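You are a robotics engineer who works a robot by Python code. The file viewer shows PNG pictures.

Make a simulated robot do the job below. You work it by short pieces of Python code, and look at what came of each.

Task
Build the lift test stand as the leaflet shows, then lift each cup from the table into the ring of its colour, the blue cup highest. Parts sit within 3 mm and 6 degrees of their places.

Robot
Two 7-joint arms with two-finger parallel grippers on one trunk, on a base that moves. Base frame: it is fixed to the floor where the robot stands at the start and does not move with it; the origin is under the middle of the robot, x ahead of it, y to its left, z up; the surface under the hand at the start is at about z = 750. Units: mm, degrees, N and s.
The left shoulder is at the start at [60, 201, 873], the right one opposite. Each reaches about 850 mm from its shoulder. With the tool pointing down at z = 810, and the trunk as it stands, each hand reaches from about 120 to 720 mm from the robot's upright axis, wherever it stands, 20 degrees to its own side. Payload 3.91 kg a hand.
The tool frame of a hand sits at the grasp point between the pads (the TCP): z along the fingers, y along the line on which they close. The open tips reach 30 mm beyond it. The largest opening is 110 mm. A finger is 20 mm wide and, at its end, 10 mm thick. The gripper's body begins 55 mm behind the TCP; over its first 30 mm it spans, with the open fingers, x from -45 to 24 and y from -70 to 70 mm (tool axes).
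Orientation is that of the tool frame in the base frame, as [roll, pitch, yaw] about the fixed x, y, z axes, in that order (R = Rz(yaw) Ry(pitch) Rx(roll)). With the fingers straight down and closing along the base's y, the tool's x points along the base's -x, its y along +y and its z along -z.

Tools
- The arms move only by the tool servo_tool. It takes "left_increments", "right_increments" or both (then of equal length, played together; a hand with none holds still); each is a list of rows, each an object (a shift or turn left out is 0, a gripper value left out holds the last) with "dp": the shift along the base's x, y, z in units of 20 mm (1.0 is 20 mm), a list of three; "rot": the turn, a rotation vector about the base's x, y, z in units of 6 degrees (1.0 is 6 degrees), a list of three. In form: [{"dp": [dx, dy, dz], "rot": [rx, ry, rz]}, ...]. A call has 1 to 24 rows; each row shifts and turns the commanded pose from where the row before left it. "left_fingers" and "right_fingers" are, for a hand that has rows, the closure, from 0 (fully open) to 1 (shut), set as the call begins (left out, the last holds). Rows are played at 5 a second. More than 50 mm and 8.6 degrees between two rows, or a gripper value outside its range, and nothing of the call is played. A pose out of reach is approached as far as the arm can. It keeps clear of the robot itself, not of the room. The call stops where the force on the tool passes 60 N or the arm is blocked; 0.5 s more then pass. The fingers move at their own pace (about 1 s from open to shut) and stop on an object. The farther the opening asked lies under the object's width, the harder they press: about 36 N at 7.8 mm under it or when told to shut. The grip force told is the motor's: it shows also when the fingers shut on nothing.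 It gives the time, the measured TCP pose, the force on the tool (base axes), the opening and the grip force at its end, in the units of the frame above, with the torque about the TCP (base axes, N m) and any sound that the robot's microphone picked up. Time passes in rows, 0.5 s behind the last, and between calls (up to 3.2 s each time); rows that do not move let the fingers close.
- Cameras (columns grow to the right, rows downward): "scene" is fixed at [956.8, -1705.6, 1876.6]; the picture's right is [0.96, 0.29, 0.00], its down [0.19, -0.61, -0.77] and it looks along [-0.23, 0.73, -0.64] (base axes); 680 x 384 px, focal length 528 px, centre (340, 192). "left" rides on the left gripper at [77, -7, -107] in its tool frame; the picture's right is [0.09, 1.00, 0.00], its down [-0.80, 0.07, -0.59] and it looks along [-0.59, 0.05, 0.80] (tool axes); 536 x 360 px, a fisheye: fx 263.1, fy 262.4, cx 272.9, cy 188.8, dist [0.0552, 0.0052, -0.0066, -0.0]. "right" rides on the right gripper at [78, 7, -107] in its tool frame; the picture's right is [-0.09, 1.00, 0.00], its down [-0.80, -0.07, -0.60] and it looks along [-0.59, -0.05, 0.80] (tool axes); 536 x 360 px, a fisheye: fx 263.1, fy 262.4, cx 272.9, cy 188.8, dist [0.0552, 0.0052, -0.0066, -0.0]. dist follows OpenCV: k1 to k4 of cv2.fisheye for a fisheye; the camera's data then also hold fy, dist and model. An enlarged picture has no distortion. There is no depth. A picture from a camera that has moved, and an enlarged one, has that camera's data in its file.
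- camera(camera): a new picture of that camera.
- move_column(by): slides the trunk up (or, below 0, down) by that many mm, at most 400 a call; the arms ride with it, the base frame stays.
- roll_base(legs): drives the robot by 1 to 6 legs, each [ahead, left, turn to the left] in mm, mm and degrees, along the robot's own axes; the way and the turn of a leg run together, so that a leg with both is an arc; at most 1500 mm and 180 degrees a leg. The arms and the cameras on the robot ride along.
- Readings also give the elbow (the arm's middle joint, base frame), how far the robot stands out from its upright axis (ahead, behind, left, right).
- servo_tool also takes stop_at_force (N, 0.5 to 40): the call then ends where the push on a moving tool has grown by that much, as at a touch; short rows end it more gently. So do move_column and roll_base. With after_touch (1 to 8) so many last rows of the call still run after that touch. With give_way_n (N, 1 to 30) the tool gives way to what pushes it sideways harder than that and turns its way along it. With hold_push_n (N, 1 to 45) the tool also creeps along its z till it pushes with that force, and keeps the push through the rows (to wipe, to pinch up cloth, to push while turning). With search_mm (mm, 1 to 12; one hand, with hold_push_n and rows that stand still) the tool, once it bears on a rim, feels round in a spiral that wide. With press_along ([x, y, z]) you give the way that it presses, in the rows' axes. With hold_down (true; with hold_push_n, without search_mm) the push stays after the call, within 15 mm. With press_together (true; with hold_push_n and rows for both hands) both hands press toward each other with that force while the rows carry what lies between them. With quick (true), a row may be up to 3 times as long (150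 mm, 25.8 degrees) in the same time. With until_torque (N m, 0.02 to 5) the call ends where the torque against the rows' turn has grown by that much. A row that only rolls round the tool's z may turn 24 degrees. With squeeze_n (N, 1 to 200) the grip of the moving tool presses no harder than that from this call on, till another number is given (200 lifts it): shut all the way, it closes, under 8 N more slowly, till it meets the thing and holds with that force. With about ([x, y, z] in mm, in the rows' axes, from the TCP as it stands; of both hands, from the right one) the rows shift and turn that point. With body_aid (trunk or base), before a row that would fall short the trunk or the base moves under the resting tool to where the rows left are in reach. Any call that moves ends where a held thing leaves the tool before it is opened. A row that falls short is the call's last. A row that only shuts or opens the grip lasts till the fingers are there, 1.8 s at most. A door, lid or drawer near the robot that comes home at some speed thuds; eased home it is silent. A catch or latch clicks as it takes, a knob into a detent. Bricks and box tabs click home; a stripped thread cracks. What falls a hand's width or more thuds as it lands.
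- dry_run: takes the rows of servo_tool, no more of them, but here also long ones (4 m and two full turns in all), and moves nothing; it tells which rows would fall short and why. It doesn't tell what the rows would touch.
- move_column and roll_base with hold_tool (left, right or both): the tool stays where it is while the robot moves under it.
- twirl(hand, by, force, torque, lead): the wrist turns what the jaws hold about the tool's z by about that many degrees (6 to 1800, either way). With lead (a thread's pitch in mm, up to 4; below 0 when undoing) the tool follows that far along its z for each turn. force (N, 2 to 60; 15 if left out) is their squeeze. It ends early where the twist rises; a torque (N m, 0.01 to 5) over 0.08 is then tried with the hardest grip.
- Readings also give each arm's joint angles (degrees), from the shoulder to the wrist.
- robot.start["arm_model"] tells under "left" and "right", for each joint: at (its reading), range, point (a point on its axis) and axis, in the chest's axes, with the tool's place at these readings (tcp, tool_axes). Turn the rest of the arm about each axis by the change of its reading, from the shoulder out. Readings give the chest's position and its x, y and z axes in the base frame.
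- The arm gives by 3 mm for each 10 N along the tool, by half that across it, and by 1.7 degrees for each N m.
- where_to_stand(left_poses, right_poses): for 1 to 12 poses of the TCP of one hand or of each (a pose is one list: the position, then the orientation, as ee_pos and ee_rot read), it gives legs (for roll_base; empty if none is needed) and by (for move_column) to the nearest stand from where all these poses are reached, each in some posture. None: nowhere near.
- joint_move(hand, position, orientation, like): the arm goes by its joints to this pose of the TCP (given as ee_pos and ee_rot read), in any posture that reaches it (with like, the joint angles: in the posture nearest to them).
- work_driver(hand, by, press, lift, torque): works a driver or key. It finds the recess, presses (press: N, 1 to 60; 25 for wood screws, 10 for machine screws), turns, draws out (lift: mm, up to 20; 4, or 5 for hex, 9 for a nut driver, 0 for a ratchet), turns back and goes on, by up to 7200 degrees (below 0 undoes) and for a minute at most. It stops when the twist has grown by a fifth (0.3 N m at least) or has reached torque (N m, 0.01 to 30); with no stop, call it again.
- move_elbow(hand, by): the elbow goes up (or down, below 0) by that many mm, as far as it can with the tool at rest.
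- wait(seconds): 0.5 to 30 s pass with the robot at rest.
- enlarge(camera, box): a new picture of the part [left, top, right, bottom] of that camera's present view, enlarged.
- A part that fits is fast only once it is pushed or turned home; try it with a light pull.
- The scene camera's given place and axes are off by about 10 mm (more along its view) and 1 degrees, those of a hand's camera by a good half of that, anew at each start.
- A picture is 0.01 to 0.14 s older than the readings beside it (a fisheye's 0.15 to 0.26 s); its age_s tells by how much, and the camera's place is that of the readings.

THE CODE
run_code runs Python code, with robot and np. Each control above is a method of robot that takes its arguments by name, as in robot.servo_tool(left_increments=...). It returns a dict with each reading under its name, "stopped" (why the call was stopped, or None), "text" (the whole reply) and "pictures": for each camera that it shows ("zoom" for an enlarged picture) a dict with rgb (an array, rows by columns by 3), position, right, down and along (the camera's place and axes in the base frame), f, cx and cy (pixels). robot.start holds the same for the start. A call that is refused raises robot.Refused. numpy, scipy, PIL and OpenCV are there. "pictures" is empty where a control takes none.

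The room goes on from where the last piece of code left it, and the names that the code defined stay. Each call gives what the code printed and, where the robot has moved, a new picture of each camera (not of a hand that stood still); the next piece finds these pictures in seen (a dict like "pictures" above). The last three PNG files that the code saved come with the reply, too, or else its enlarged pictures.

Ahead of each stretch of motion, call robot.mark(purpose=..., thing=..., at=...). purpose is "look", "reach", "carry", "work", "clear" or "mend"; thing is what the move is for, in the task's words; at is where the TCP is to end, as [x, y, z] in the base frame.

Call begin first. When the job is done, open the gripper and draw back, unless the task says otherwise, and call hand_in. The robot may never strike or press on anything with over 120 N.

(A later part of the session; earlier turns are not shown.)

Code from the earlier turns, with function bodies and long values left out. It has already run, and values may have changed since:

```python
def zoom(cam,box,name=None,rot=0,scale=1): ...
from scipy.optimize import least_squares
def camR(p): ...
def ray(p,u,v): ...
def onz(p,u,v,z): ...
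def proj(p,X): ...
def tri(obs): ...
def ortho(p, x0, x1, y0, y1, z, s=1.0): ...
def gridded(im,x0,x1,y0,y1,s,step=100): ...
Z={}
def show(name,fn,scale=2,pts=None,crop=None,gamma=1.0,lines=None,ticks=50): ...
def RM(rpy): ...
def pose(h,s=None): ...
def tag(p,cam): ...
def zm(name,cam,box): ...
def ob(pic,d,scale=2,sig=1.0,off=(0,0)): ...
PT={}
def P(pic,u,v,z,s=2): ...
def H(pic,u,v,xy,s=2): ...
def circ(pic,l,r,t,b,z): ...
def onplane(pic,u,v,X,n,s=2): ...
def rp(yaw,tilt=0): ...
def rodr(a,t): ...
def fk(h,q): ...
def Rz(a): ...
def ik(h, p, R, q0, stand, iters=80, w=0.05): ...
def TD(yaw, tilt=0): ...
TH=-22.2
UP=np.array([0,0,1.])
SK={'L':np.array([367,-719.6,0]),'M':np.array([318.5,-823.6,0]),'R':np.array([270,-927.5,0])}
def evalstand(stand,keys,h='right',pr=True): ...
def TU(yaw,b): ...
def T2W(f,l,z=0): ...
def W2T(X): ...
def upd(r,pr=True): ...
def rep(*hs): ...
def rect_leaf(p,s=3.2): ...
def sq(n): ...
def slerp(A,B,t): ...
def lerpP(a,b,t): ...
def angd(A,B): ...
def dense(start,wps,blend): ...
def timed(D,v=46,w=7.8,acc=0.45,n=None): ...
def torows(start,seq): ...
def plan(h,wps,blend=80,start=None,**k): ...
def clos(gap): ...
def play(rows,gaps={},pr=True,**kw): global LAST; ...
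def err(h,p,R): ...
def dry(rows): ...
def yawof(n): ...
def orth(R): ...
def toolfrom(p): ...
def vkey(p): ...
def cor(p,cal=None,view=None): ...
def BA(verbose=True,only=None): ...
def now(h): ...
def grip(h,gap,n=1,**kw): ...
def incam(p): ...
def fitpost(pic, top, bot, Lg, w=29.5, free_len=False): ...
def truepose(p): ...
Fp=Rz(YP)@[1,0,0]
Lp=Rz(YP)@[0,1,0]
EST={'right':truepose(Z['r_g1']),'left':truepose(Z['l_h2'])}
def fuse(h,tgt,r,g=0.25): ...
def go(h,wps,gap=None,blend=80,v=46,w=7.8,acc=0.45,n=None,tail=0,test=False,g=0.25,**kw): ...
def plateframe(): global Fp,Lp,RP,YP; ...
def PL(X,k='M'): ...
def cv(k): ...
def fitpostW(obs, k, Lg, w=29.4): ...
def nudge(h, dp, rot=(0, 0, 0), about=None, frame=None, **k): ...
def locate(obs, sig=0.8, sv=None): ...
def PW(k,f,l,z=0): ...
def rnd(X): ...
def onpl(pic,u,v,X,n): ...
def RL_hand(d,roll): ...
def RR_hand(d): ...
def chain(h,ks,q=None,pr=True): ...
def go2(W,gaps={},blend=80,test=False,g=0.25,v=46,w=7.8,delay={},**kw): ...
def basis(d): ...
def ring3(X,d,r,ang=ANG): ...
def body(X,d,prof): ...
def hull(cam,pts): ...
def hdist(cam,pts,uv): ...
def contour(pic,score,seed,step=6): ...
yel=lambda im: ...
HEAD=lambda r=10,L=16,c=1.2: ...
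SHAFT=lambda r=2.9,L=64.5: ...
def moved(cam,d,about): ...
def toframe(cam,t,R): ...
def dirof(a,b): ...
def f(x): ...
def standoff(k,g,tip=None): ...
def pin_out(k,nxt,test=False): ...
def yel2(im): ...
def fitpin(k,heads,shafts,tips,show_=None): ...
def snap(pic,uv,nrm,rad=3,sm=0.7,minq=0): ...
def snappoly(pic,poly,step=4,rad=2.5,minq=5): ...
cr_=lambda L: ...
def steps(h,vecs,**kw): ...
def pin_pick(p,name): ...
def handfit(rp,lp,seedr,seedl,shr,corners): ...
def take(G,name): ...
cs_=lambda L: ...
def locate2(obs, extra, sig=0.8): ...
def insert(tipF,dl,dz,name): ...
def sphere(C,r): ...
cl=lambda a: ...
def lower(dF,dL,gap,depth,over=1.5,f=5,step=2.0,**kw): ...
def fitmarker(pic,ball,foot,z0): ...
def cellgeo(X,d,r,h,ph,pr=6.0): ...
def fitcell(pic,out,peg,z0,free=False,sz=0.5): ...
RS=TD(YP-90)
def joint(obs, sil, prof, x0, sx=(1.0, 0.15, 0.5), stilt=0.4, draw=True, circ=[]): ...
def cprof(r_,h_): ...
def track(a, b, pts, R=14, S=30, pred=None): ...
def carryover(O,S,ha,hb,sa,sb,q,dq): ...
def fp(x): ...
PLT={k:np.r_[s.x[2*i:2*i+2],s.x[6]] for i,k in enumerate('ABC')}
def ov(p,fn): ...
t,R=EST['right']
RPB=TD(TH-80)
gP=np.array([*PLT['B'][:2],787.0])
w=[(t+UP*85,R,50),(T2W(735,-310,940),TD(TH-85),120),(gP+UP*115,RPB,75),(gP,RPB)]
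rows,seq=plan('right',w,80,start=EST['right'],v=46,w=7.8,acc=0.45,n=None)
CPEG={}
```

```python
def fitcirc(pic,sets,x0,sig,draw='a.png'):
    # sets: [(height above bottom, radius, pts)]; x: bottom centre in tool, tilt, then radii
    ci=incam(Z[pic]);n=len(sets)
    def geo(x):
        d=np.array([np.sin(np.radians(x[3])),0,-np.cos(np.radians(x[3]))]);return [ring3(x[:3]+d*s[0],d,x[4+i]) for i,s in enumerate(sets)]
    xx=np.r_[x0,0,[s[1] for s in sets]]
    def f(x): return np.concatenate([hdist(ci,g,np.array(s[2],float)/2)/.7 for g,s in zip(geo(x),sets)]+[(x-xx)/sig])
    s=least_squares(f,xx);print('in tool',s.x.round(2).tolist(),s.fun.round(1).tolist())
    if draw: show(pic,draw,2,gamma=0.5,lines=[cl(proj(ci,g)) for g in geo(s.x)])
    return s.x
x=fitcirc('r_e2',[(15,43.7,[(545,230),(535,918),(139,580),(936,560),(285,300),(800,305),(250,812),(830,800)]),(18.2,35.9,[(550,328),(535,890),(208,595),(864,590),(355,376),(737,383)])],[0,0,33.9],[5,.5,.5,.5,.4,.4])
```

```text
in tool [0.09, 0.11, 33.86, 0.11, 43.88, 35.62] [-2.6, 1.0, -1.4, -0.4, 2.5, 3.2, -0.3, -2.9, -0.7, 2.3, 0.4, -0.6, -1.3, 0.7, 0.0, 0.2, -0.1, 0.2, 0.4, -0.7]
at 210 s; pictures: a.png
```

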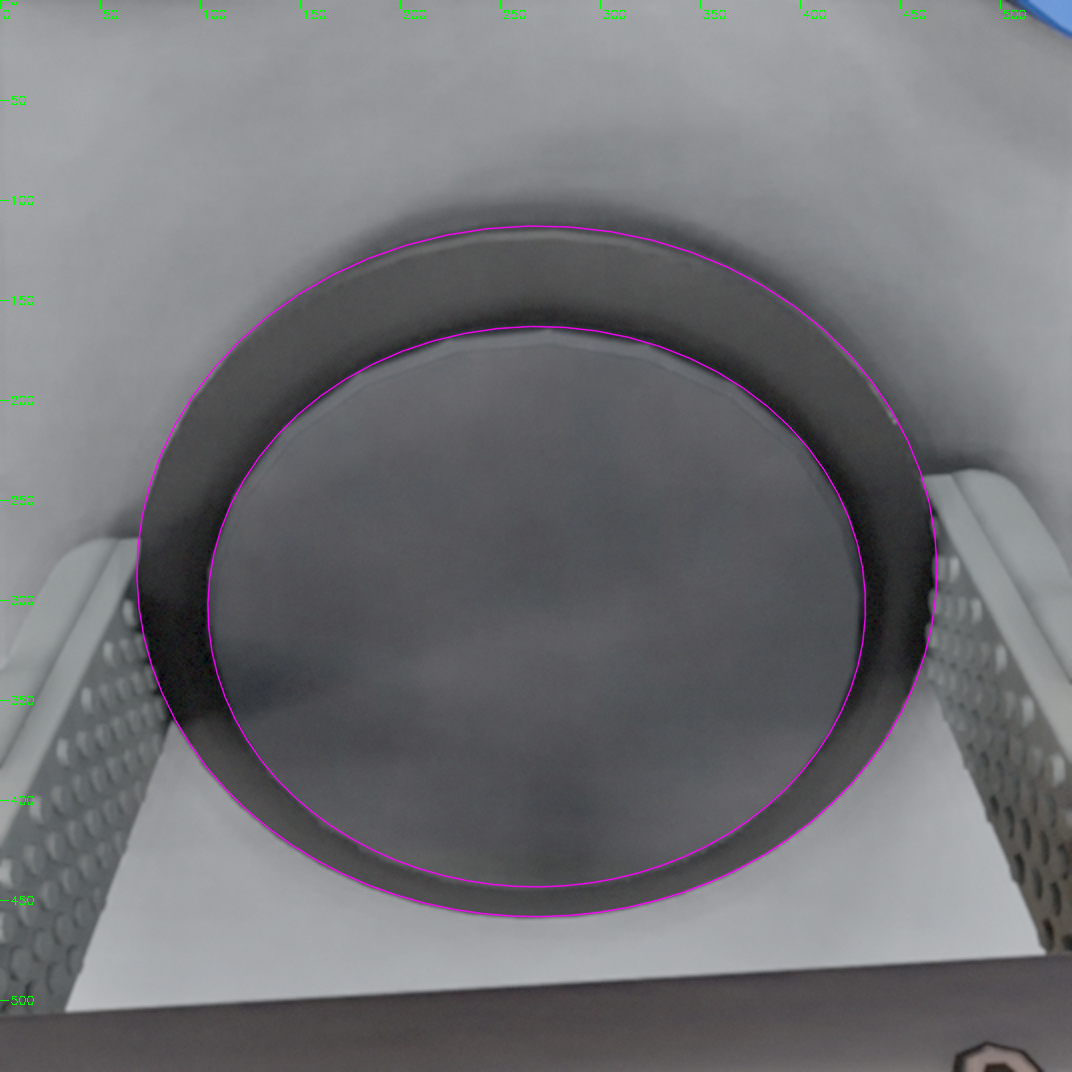

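```python
CPEG={'R':PW('R',0.3,0.3,91.2),'M':PW('M',0.0,0.4,131.2),'L':PW('L',1.0,0.3,51.2)}
pb=x[:3].copy()
t,R=EST['right']
hv=CPEG['R']+UP*8-RS@pb
w=[(t+UP*125,R,80),(T2W(735,-305,975),TD(TH-85),120),(T2W(620,-590,1005),RS,100),(np.array([hv[0],hv[1],1005]),RS,50),(hv,RS)]
rows,seq=plan('right',w,80,start=EST['right'],v=46,w=7.8,acc=0.45,n=None)
print(len(rows),[W2T(s_[0]).round().tolist() for s_ in seq])
robot.mark(purpose='carry',thing='platter onto the right load cell',at=(hv-UP*18).round(1).tolist())
r=go('right',w,n=24)
zm('r_e3','right',[160,10,390,240]);show('r_e3','a.png',2,gamma=0.6)
zm('s_e3','scene',[130,210,215,285]);show('s_e3','b.png',2,gamma=0.6)
```

```text
24 [[1002.0, -67.0, 797.0], [1002.0, -67.0, 828.0], [997.0, -71.0, 872.0], [977.0, -89.0, 908.0], [945.0, -117.0, 925.0], [912.0, -147.0, 933.0], [878.0, -177.0, 941.0], [845.0, -207.0, 949.0], [812.0, -237.0, 957.0], [780.0, -269.0, 964.0], [752.0, -304.0, 971.0], [727.0, -342.0, 977.0], [705.0, -382.0, 983.0], [687.0, -424.0, 987.0], [670.0, -466.0, 992.0], [653.0, -508.0, 996.0], [638.0, -551.0, 1000.0], [625.0, -594.0, 1003.0], [615.0, -639.0, 1005.0], [609.0, -684.0, 1005.0], [603.0, -729.0, 1002.0], [600.0, -757.0, 970.0], [599.0, -758.0, 940.0], [599.0, -758.0, 930.0]]
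t 216.1 stopped None
   ["right joints allow a turn about the tool's z of: [140.0, -210.0]"]
right pos [268.7, -931.1, 928.1] rot [179.6, 0.2, 64.8] F [0.0, 0.3, -0.6] M [-0.02, 0.0, -0.01] gap 86.1 grip 35.6 q [-71.4, -44.7, -125.0, 66.5, -45.9, 67.5, 36.4]
base [408.3, -188.3, -21.6] chest [408.3, -191.7, 1101.4]
  err [ 0.2 -2.5 -1.5] [-0.35, -0.28, 0.02]
at 216 s; pictures: scene, right, a.png, b.png
```

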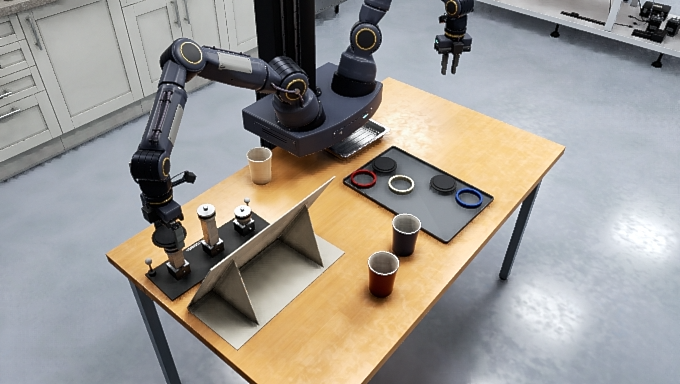

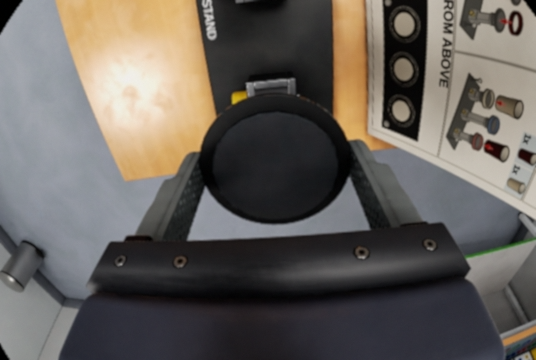

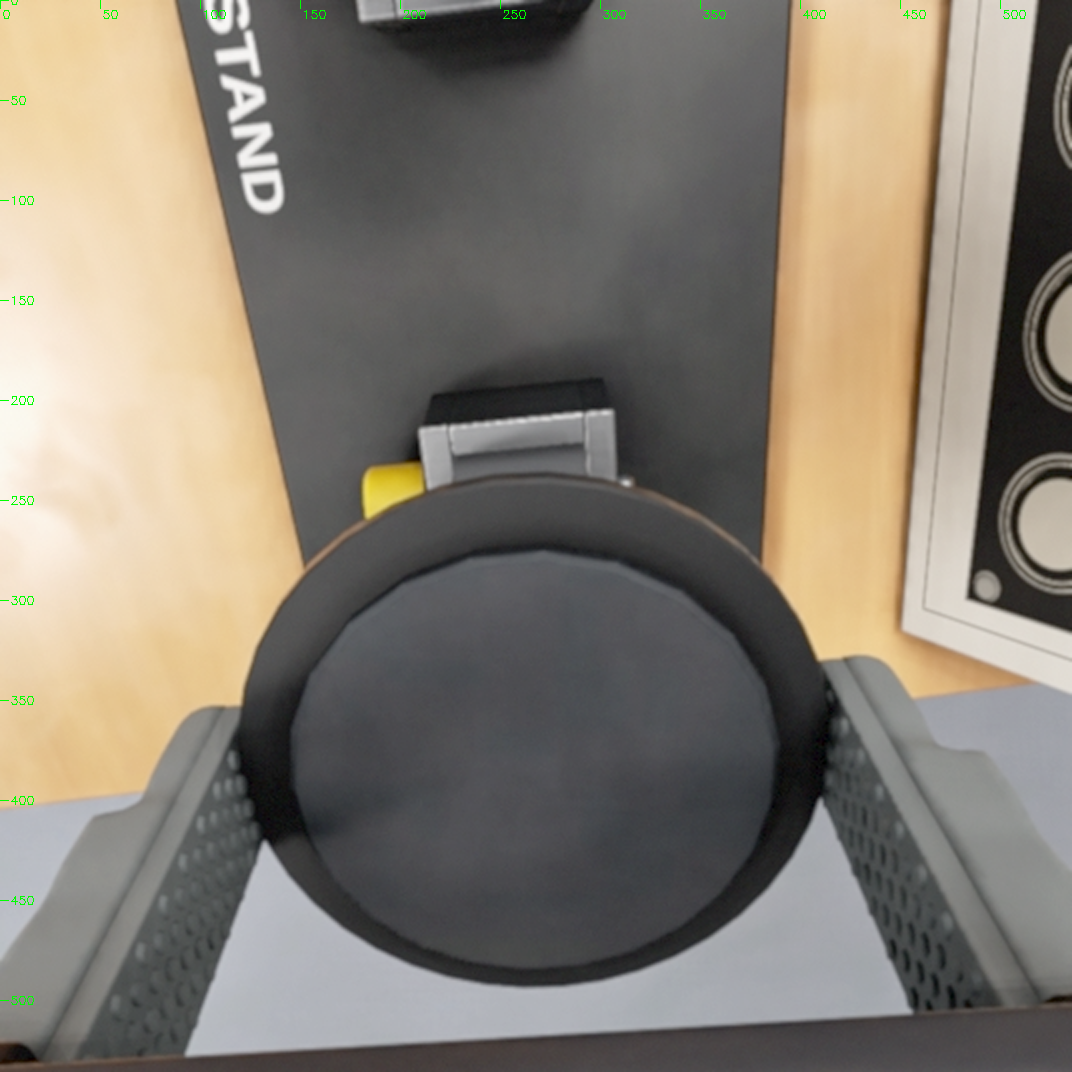

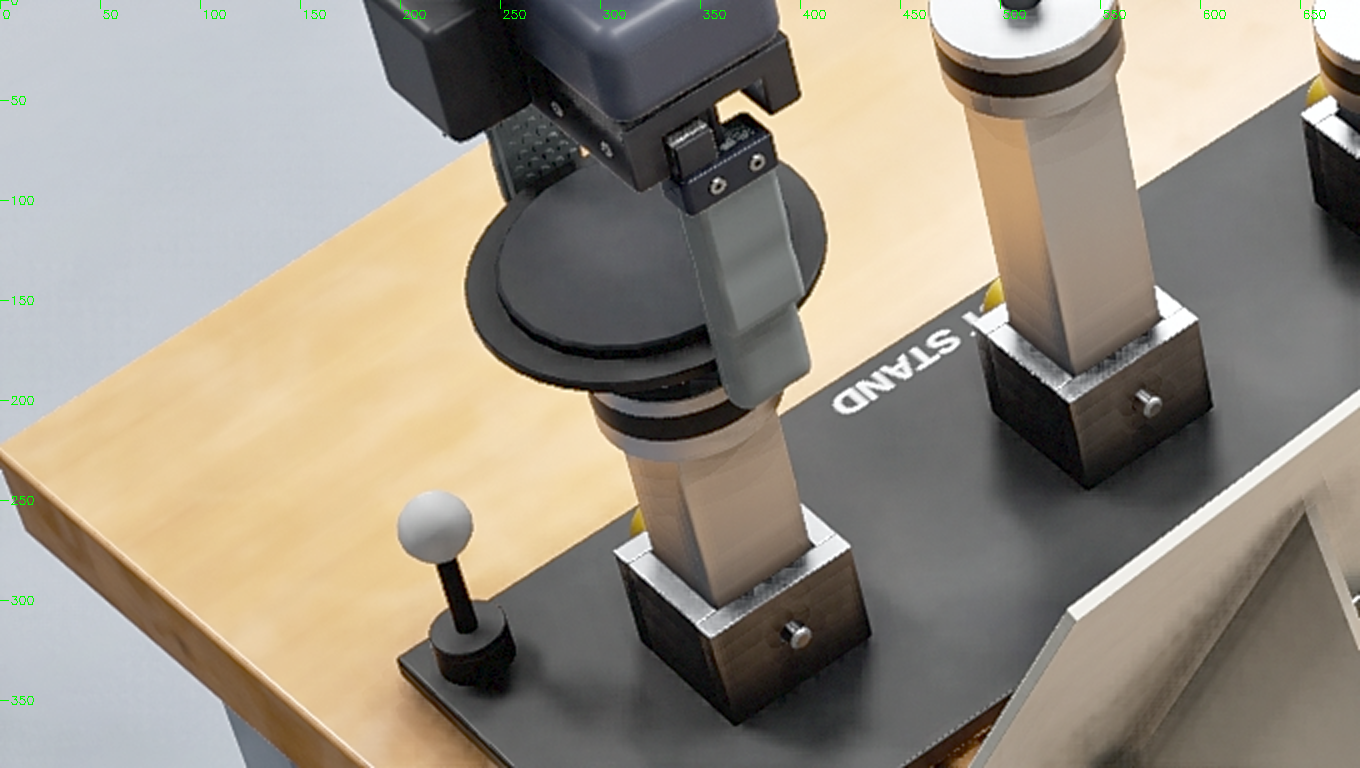

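```python
PP=[[(12,43.5),(14.6,43.8),(15,43.4)],[(15,35.9),(17.6,35.9),(18.6,34.9)]]
O=[('r_e3',PW('R',-22,22),418,428),('r_e3',PW('R',22,22),613,408),('r_e3',PW('M',-22,-22),360,22)]
S=[('r_e3',0,[(540,472),(535,987),(240,740),(830,725),(308,564),(760,563),(320,908),(745,908)]),('r_e3',1,[(535,968),(291,755),(780,750)]),
   ('s_e3',0,[(465,290),(827,235),(493,352),(540,381),(600,394),(503,207),(805,178),(812,283)]),('s_e3',1,[(497,275),(610,359),(540,340)])]
tp,pb,X,d=joint(O,S,PP,pb);off=((X-CPEG['R'])@RP);print(off.round(2),(np.degrees(d@RP)).round(2))
print(LAST['right_elbow'],W2T(np.array(LAST['right_elbow'])),[j['range'] for j in robot.start['arm_model']['right']['joints']] if 'joints' in robot.start['arm_model']['right'] else robot.start['arm_model']['right'])
```

```text
view [-0.03, -0.7, 0.43, -0.07, 0.06, 0.01] in tool [-0.05, 0.07, 33.3, 0.12, 0.16] 
res [0.3, -0.1, -0.2, 0.8, -0.1, 0.5, -0.3, 0.5, -0.7, -0.6, 1.3, 0.3, 0.3, -1.0, 2.0, -1.0, -0.3, -0.1, 0.7, 0.1, 0.7, 2.3, 0.4, 0.8, -1.9, -1.1, -0.3, -2.0, -0.0, -0.9, 0.5, -0.6, 0.5, 0.1, -0.1, -0.3, -1.1, 0.3, 0.5]
[ 0.9 -2.8  5.9] [-0.2  0.2 57.3]
[209.1, -644.8, 1249.6] [ 437.2 -518.  1249.6] {'at': [18.76, -8.07, 1.34, 83.89, -19.06, 97.49, -21.04], 'range': [[-129.0, 129.0], [-84.0, 118.0], [-147.0, 147.0], [2.0, 152.0], [-164.0, 164.0], [-115.0, 115.0], [-172.0, 172.0]], 'point': [[59.1, -145.4, -150.7], [58.9, -200.5, 0.5], [45.3, -230.5, 96.4], [13.5, -300.5, 320.2], [105.9, -336.1, 333.4], [302.2, -411.6, 361.4], [302.3, -411.6, 291.4]], 'axis': [[0.0012, 0.3419, -0.9398], [0.3211, 0.8898, 0.3242], [-0.1342, -0.2961, 0.9457], [0.2991, 0.8977, 0.3235], [0.9251, -0.3559, 0.1323], [0.3591, 0.9333, -0.0002], [0.0017, -0.0008, -1.0]], 'slides': [False, False, False, False, False, False, False], 'tcp': [302.5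, -411.7, 156.4], 'tool_axes': [[-1.0, 0.0001, -0.0017], [0.0001, 1.0, -0.0008], [0.0017, -0.0008, -1.0]]}
at 216 s; pictures: a.png, b.png
```

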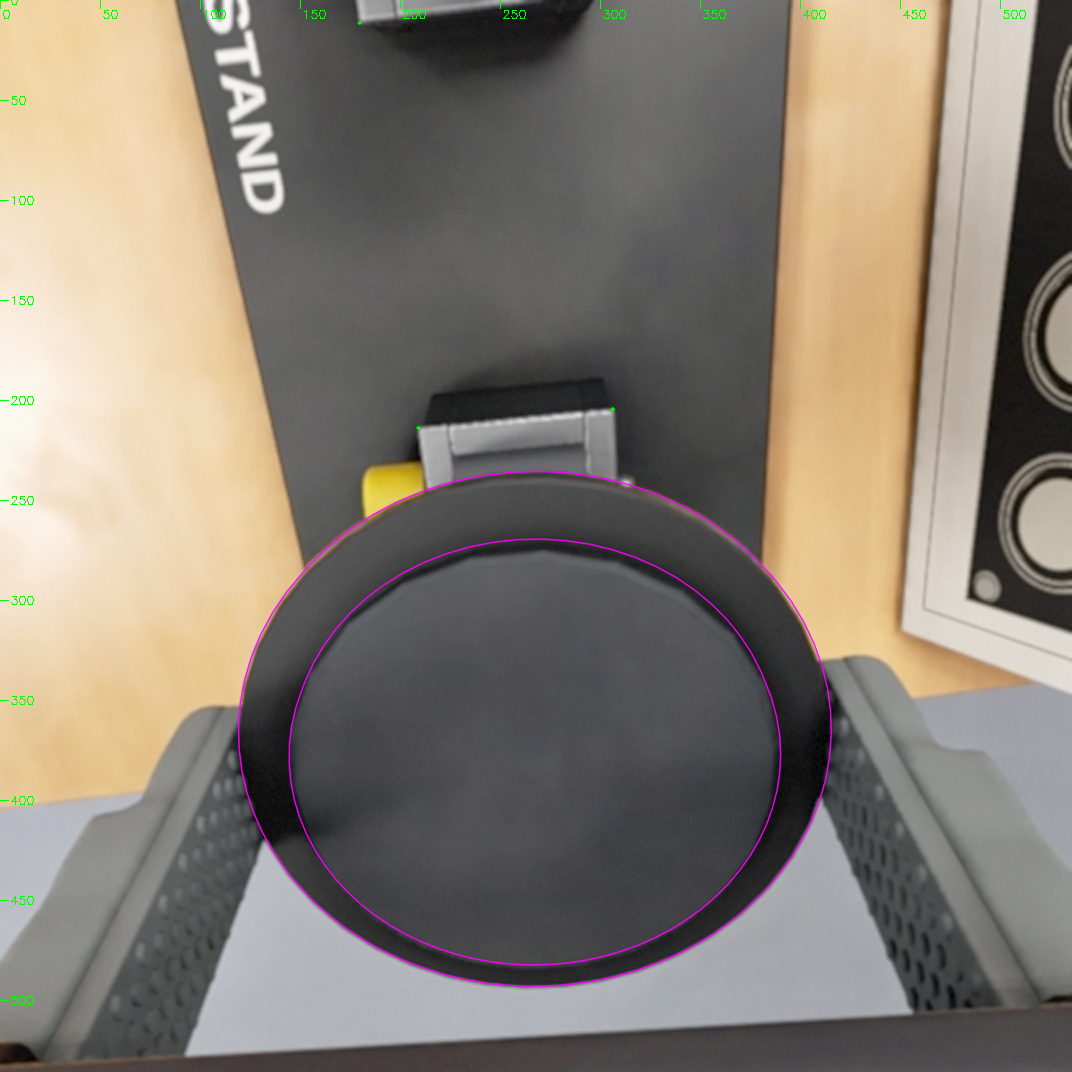

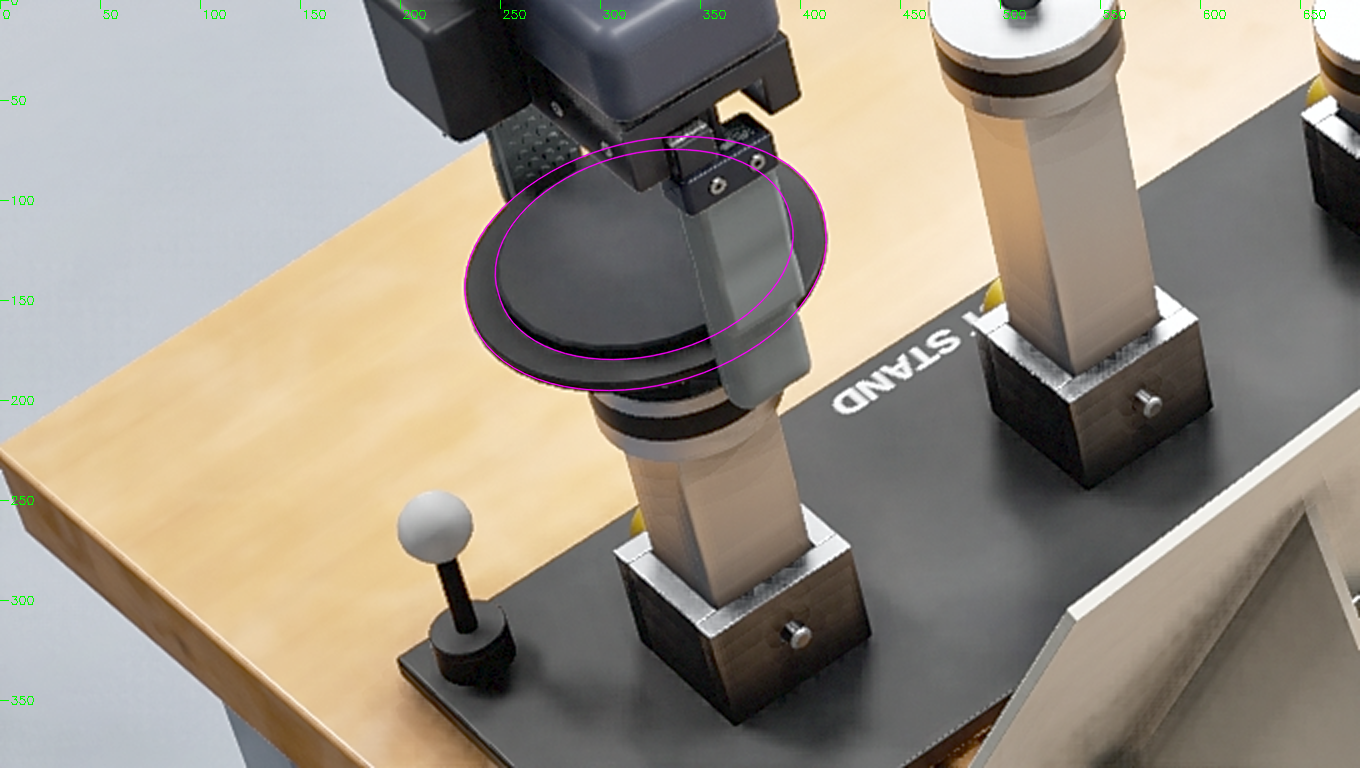

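```python
EST['right']=tp
def recheck(O,S,ha,sa,hb,sb,hbox,sbox,sp,prof,part,target,X0,move,R=35,tR=14):
    zm(hb,'right',hbox);zm(sb,'scene',sbox)
    ca=cv(ha);cb_=dict(ca);cb_['position']=np.array(ca['position'])+move
    P3=[PT[o[1]] if isinstance(o[1],str) else o[1] for o in O]
    pred=[np.array(o[2:])+2*(proj(cb_,p)[0]-proj(ca,p)[0]) for o,p in zip(O,P3)]
    q=track(ha,hb,[o[2:] for o in O],R=tR,S=22,pred=pred)
    ps=np.array(sp)+2*(proj(cv(sa),X0+move)[0]-proj(cv(sa),X0)[0])
    qs=track(sa,sb,[sp],R=R,S=22,pred=[ps]);print(q.round(2).tolist(),qs.round(2).tolist())
    O2,S2=carryover(O,S,ha,hb,sa,sb,q,qs[0,:2]-sp)
    tp,pp,X,d=joint(O2,S2,prof,part,sx=(.2,.1,.2));off=(X-target)@RP;print('offset',off.round(2),(np.degrees(d@RP)).round(2))
    EST['right']=tp
    return O2,S2,pp,X,off
mv=-Fp*0.3+Lp*1.7-UP*3.6
r=steps('right',[mv*0.5,mv*0.5],stop_at_force=6)
O,S,pb,X,off=recheck(O,S,'r_e3','s_e3','r_e4','s_e4',[160,10,390,240],[130,210,215,285],(737,175),PP,pb,CPEG['R'],X,mv)
```

```text
t 216.7 stopped None
   ["right joints allow a turn about the tool's z of: [140.0, -220.0]"]
right pos [268.8, -929.6, 924.3] rot [179.6, 0.2, 64.8] F [0.0, 0.7, -0.5] M [0.04, 0.0, 0.04] gap 86.1 grip 35.6 q [-71.1, -44.7, -125.0, 67.2, -46.0, 66.9, 36.7]
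base [408.3, -188.3, -21.6] chest [408.3, -191.8, 1101.4]
  moved [-0.   1.8 -2.6] of [-0.3  1.7 -3.6]
[[418.54, 439.75, 1.0], [613.74, 419.91, 1.0], [360.85, 37.13, 1.0]] [[744.65, 177.17, 0.95]]
view [0.01, 0.28, 0.62, 0.04, -0.01, -0.03] in tool [-0.06, 0.06, 33.26, 0.09, 0.16] 
res [0.2, -0.2, -0.1, 0.8, -0.0, -0.5, -0.2, 0.4, -0.8, -0.6, 1.3, 0.4, 0.2, -1.0, 1.9, -1.1, -0.2, 0.3, 0.8, 0.4, 0.8, 2.3, 0.6, 0.8, -1.8, -0.7, -0.3, -1.8, 0.0, 0.4, 0.8, 0.4, -0.1, -0.2, -0.1, -0.1, -0.2, 0.2, 0.5]
offset [ 1.  -0.9  3.9] [-0.2  0.1 57.3]
at 217 s; pictures: scene, a.png, b.png
```

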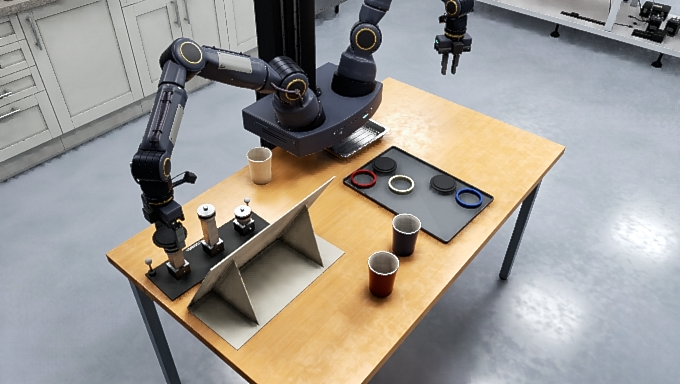

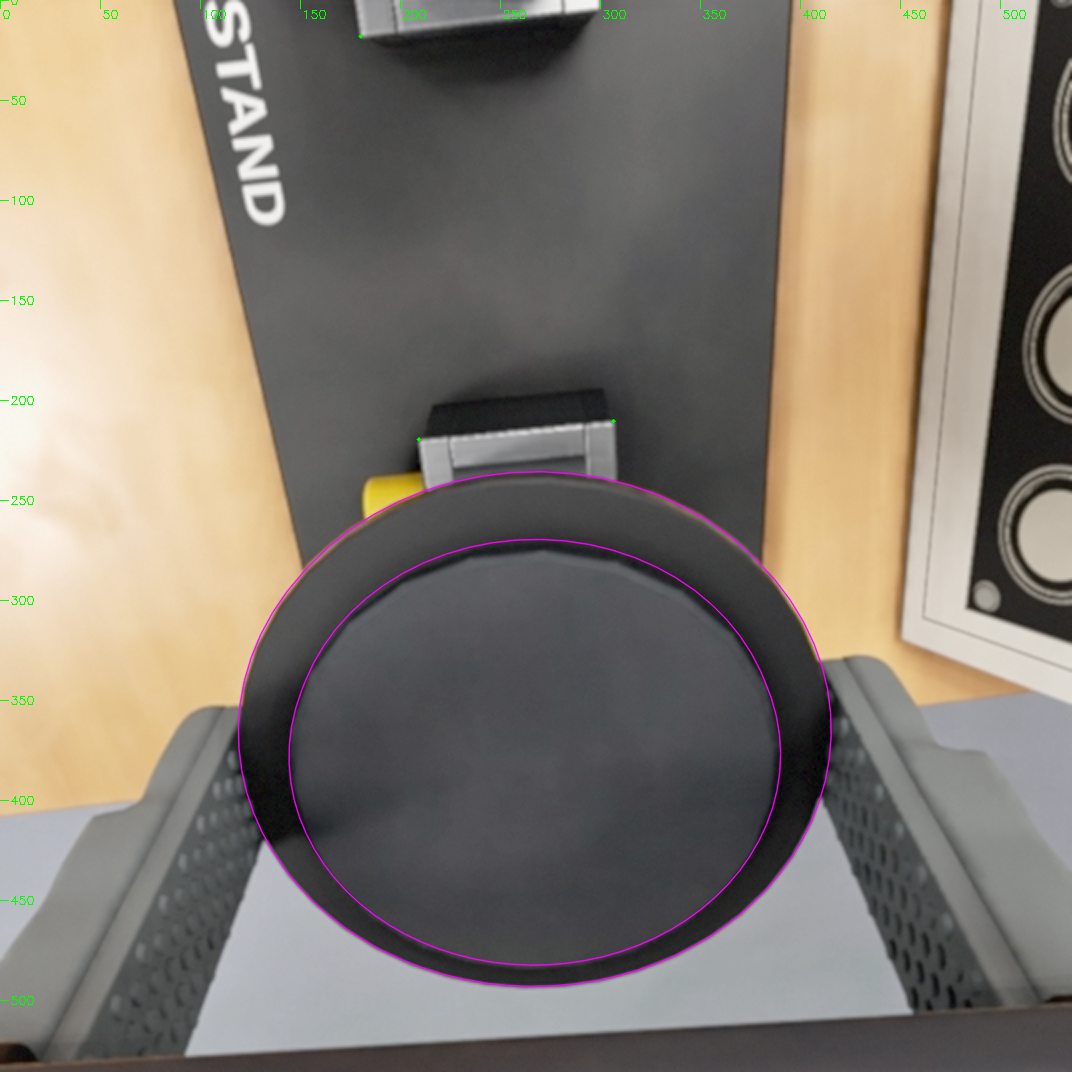

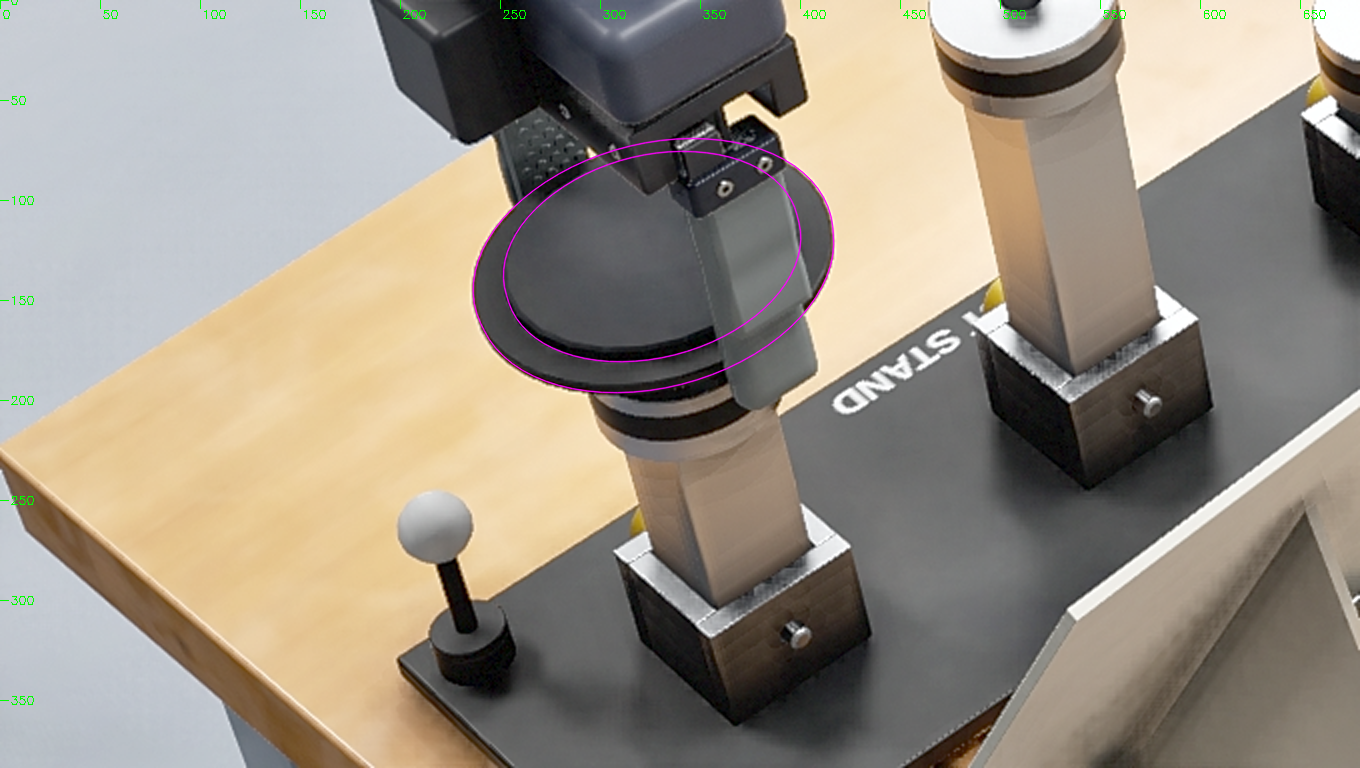

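```python
t0=EST['right'][0].copy()
r=steps('right',[-Fp*0.9+Lp*0.8-UP*1.7]+[-UP*2.0]*7,stop_at_force=5)
mv=pose('right')[0]-t0
O,S,pb,X,off=recheck(O[:2],S,'r_e4','s_e4','r_e5','s_e5',[160,10,390,240],[130,210,215,285],(745,177),PP,pb,CPEG['R'],X,mv,tR=10)
```

```text
t 219.2 stopped stopped in row 8 (right hand): the force on the tool changed by as much as was asked; the commanded pose now lies on the row's line, as far along as the tool got
   ["right joints allow a turn about the tool's z of: [140.0, -220.0]", "stopped in row 8 (right hand): the force on the tool changed by as much as was asked; the commanded pose now lies on the row's line, as far along as the tool got"]
right pos [267.8, -926.2, 912.3] rot [179.6, 0.3, 64.8] F [-0.6, -0.8, 0.5] M [-0.09, -0.05, 0.01] gap 86.1 grip 36.0 q [-70.7, -45.6, -125.4, 68.4, -46.8, 65.2, 37.1]
base [408.3, -188.3, -21.6] chest [408.4, -191.7, 1101.4]
  moved [ -2.5   2.7 -12.6] of [ -0.9   0.8 -15.7]
[[427.32, 467.26, 0.99], [631.44, 446.51, 1.0]] [[756.4, 203.05, 0.94]]
view [-0.44, -1.85, 0.21, 0.03, -0.04, -0.02] in tool [-0.1, 0.04, 33.26, 0.02, 0.27] 
res [0.6, -0.7, 0.2, 0.2, 0.2, 0.4, -0.8, -0.5, 1.6, 0.6, -0.0, -0.9, 1.8, -1.1, -0.2, 1.5, 1.7, 1.2, 1.2, 2.5, 1.4, 1.7, -1.2, 0.3, -0.3, -1.5, -0.6, -2.3, 0.3, 0.3, -0.4, -0.2, -0.2, -0.2, -0.0, 0.1, 0.9]
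offset [-2.   1.5 -9.5] [-0.2  0.1 57.3]
at 219 s; pictures: scene, right, a.png, b.png
```

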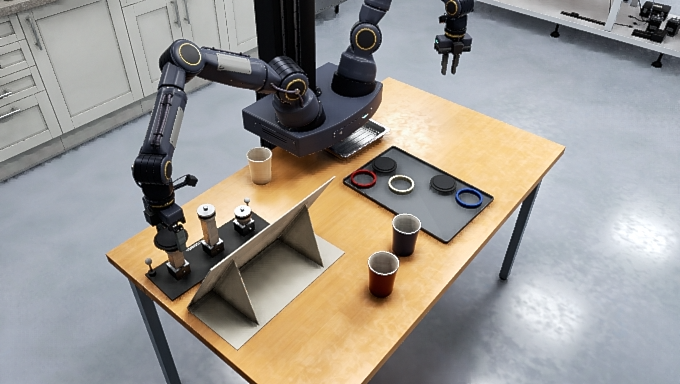

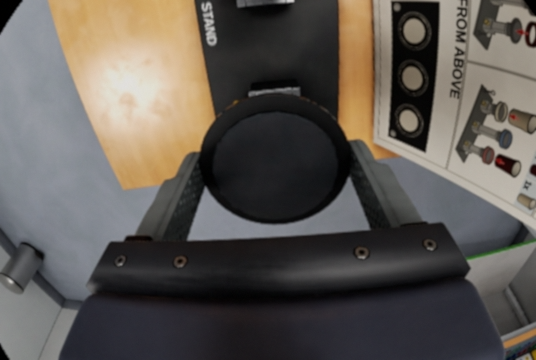

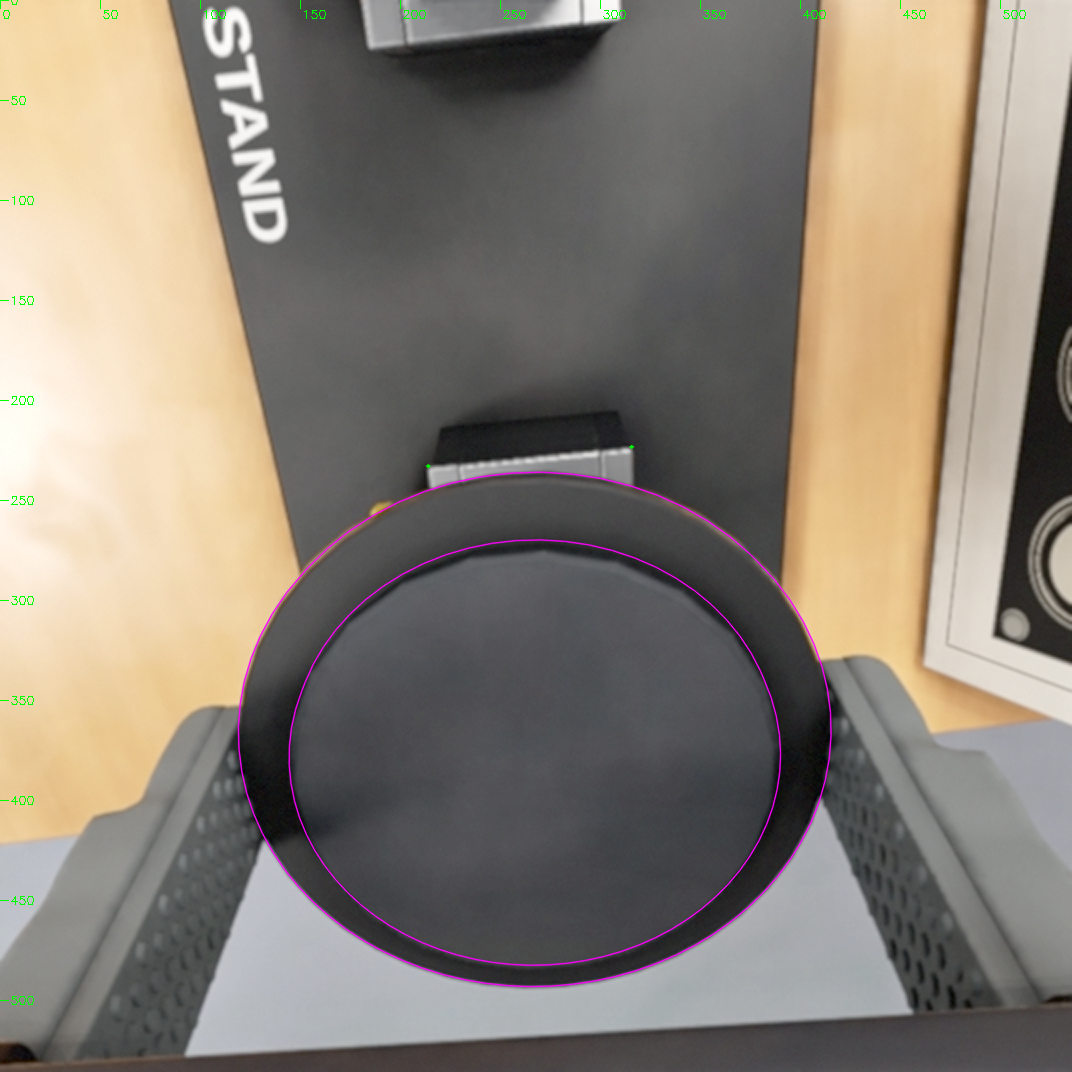

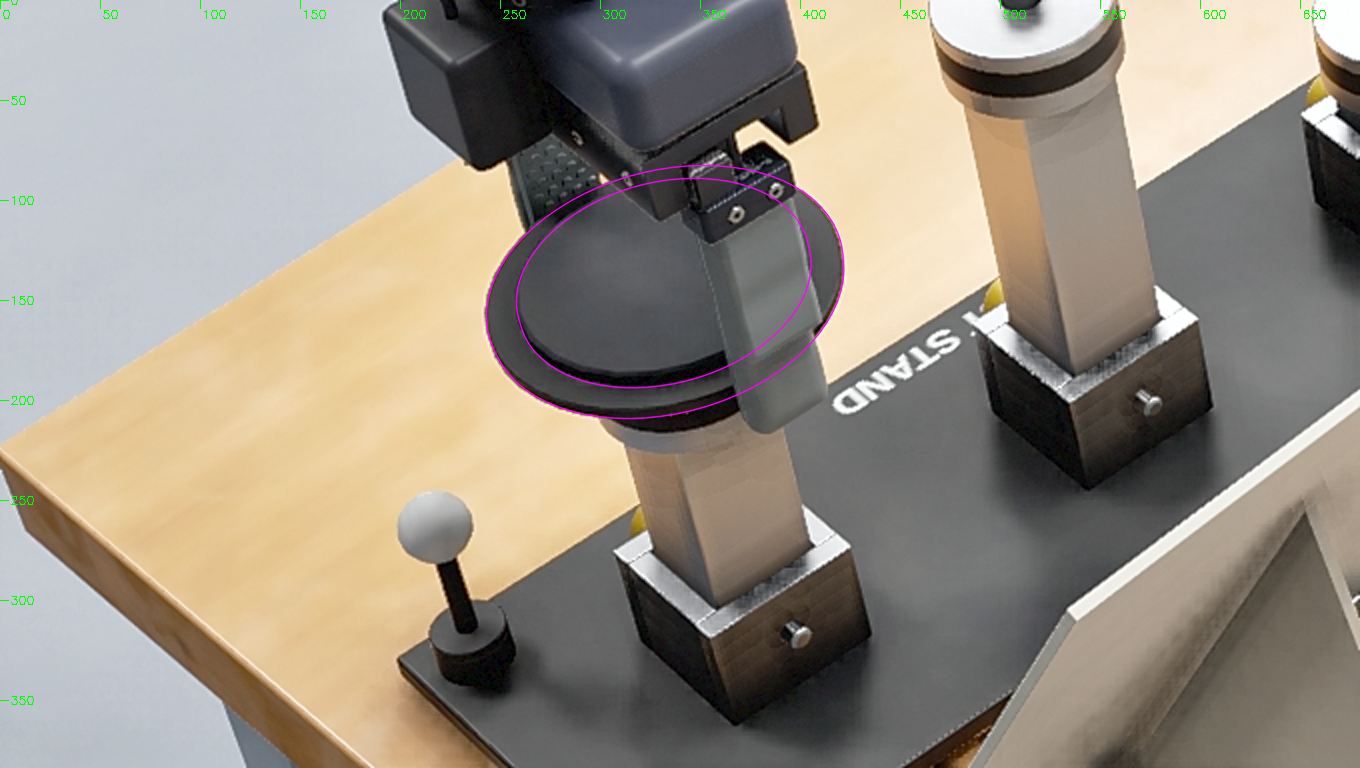

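```python
robot.mark(purpose='work',thing='centre the platter on the right post',at=(EST['right'][0]+Fp*1.6-Lp*2.0).round(1).tolist())
mv=Fp*1.6-Lp*2.0
r=steps('right',[mv*0.5,mv*0.5],stop_at_force=6)
O,S,pb,X,off=recheck(O[:2],S,'r_e5','s_e5','r_e6','s_e6',[160,10,390,240],[130,210,215,285],(756,203),PP,pb,CPEG['R'],X,mv,tR=10)
```

```text
t 220.0 stopped None
   ["right joints allow a turn about the tool's z of: [140.0, -220.0]"]
right pos [269.0, -926.5, 910.7] rot [179.6, 0.1, 64.8] F [0.0, -1.0, -0.6] M [-0.01, 0.02, 0.04] gap 86.1 grip 36.0 q [-71.2, -45.7, -125.4, 67.9, -46.8, 65.5, 37.2]
base [408.2, -188.3, -21.6] chest [408.3, -191.9, 1101.4]
  moved [ 1.8  0.4 -0.8] of [ 1.6 -2.   0. ]
[[426.2, 464.8, 0.99], [630.34, 444.27, 0.99]] [[757.72, 209.14, 0.98]]
view [-0.1, -0.36, -0.6, 0.02, 0.13, 0.01] in tool [-0.05, 0.05, 33.29, 0.07, 0.3] 
res [-0.7, 0.2, -0.6, 1.1, -0.3, 0.5, -0.7, -0.6, 1.5, 0.3, 0.1, -0.8, 1.9, -1.0, -0.4, 0.8, 2.3, 0.9, 1.1, 2.5, 0.5, 1.9, -0.6, -0.4, -0.2, -1.6, -0.1, -0.4, -0.7, 0.1, 1.1, 0.0, 0.2, 0.2, 0.1, 0.2, 1.0]
offset [ -1.2   0.9 -10.4] [-0.   0.1 57.3]
at 220 s; pictures: scene, a.png, b.png
```

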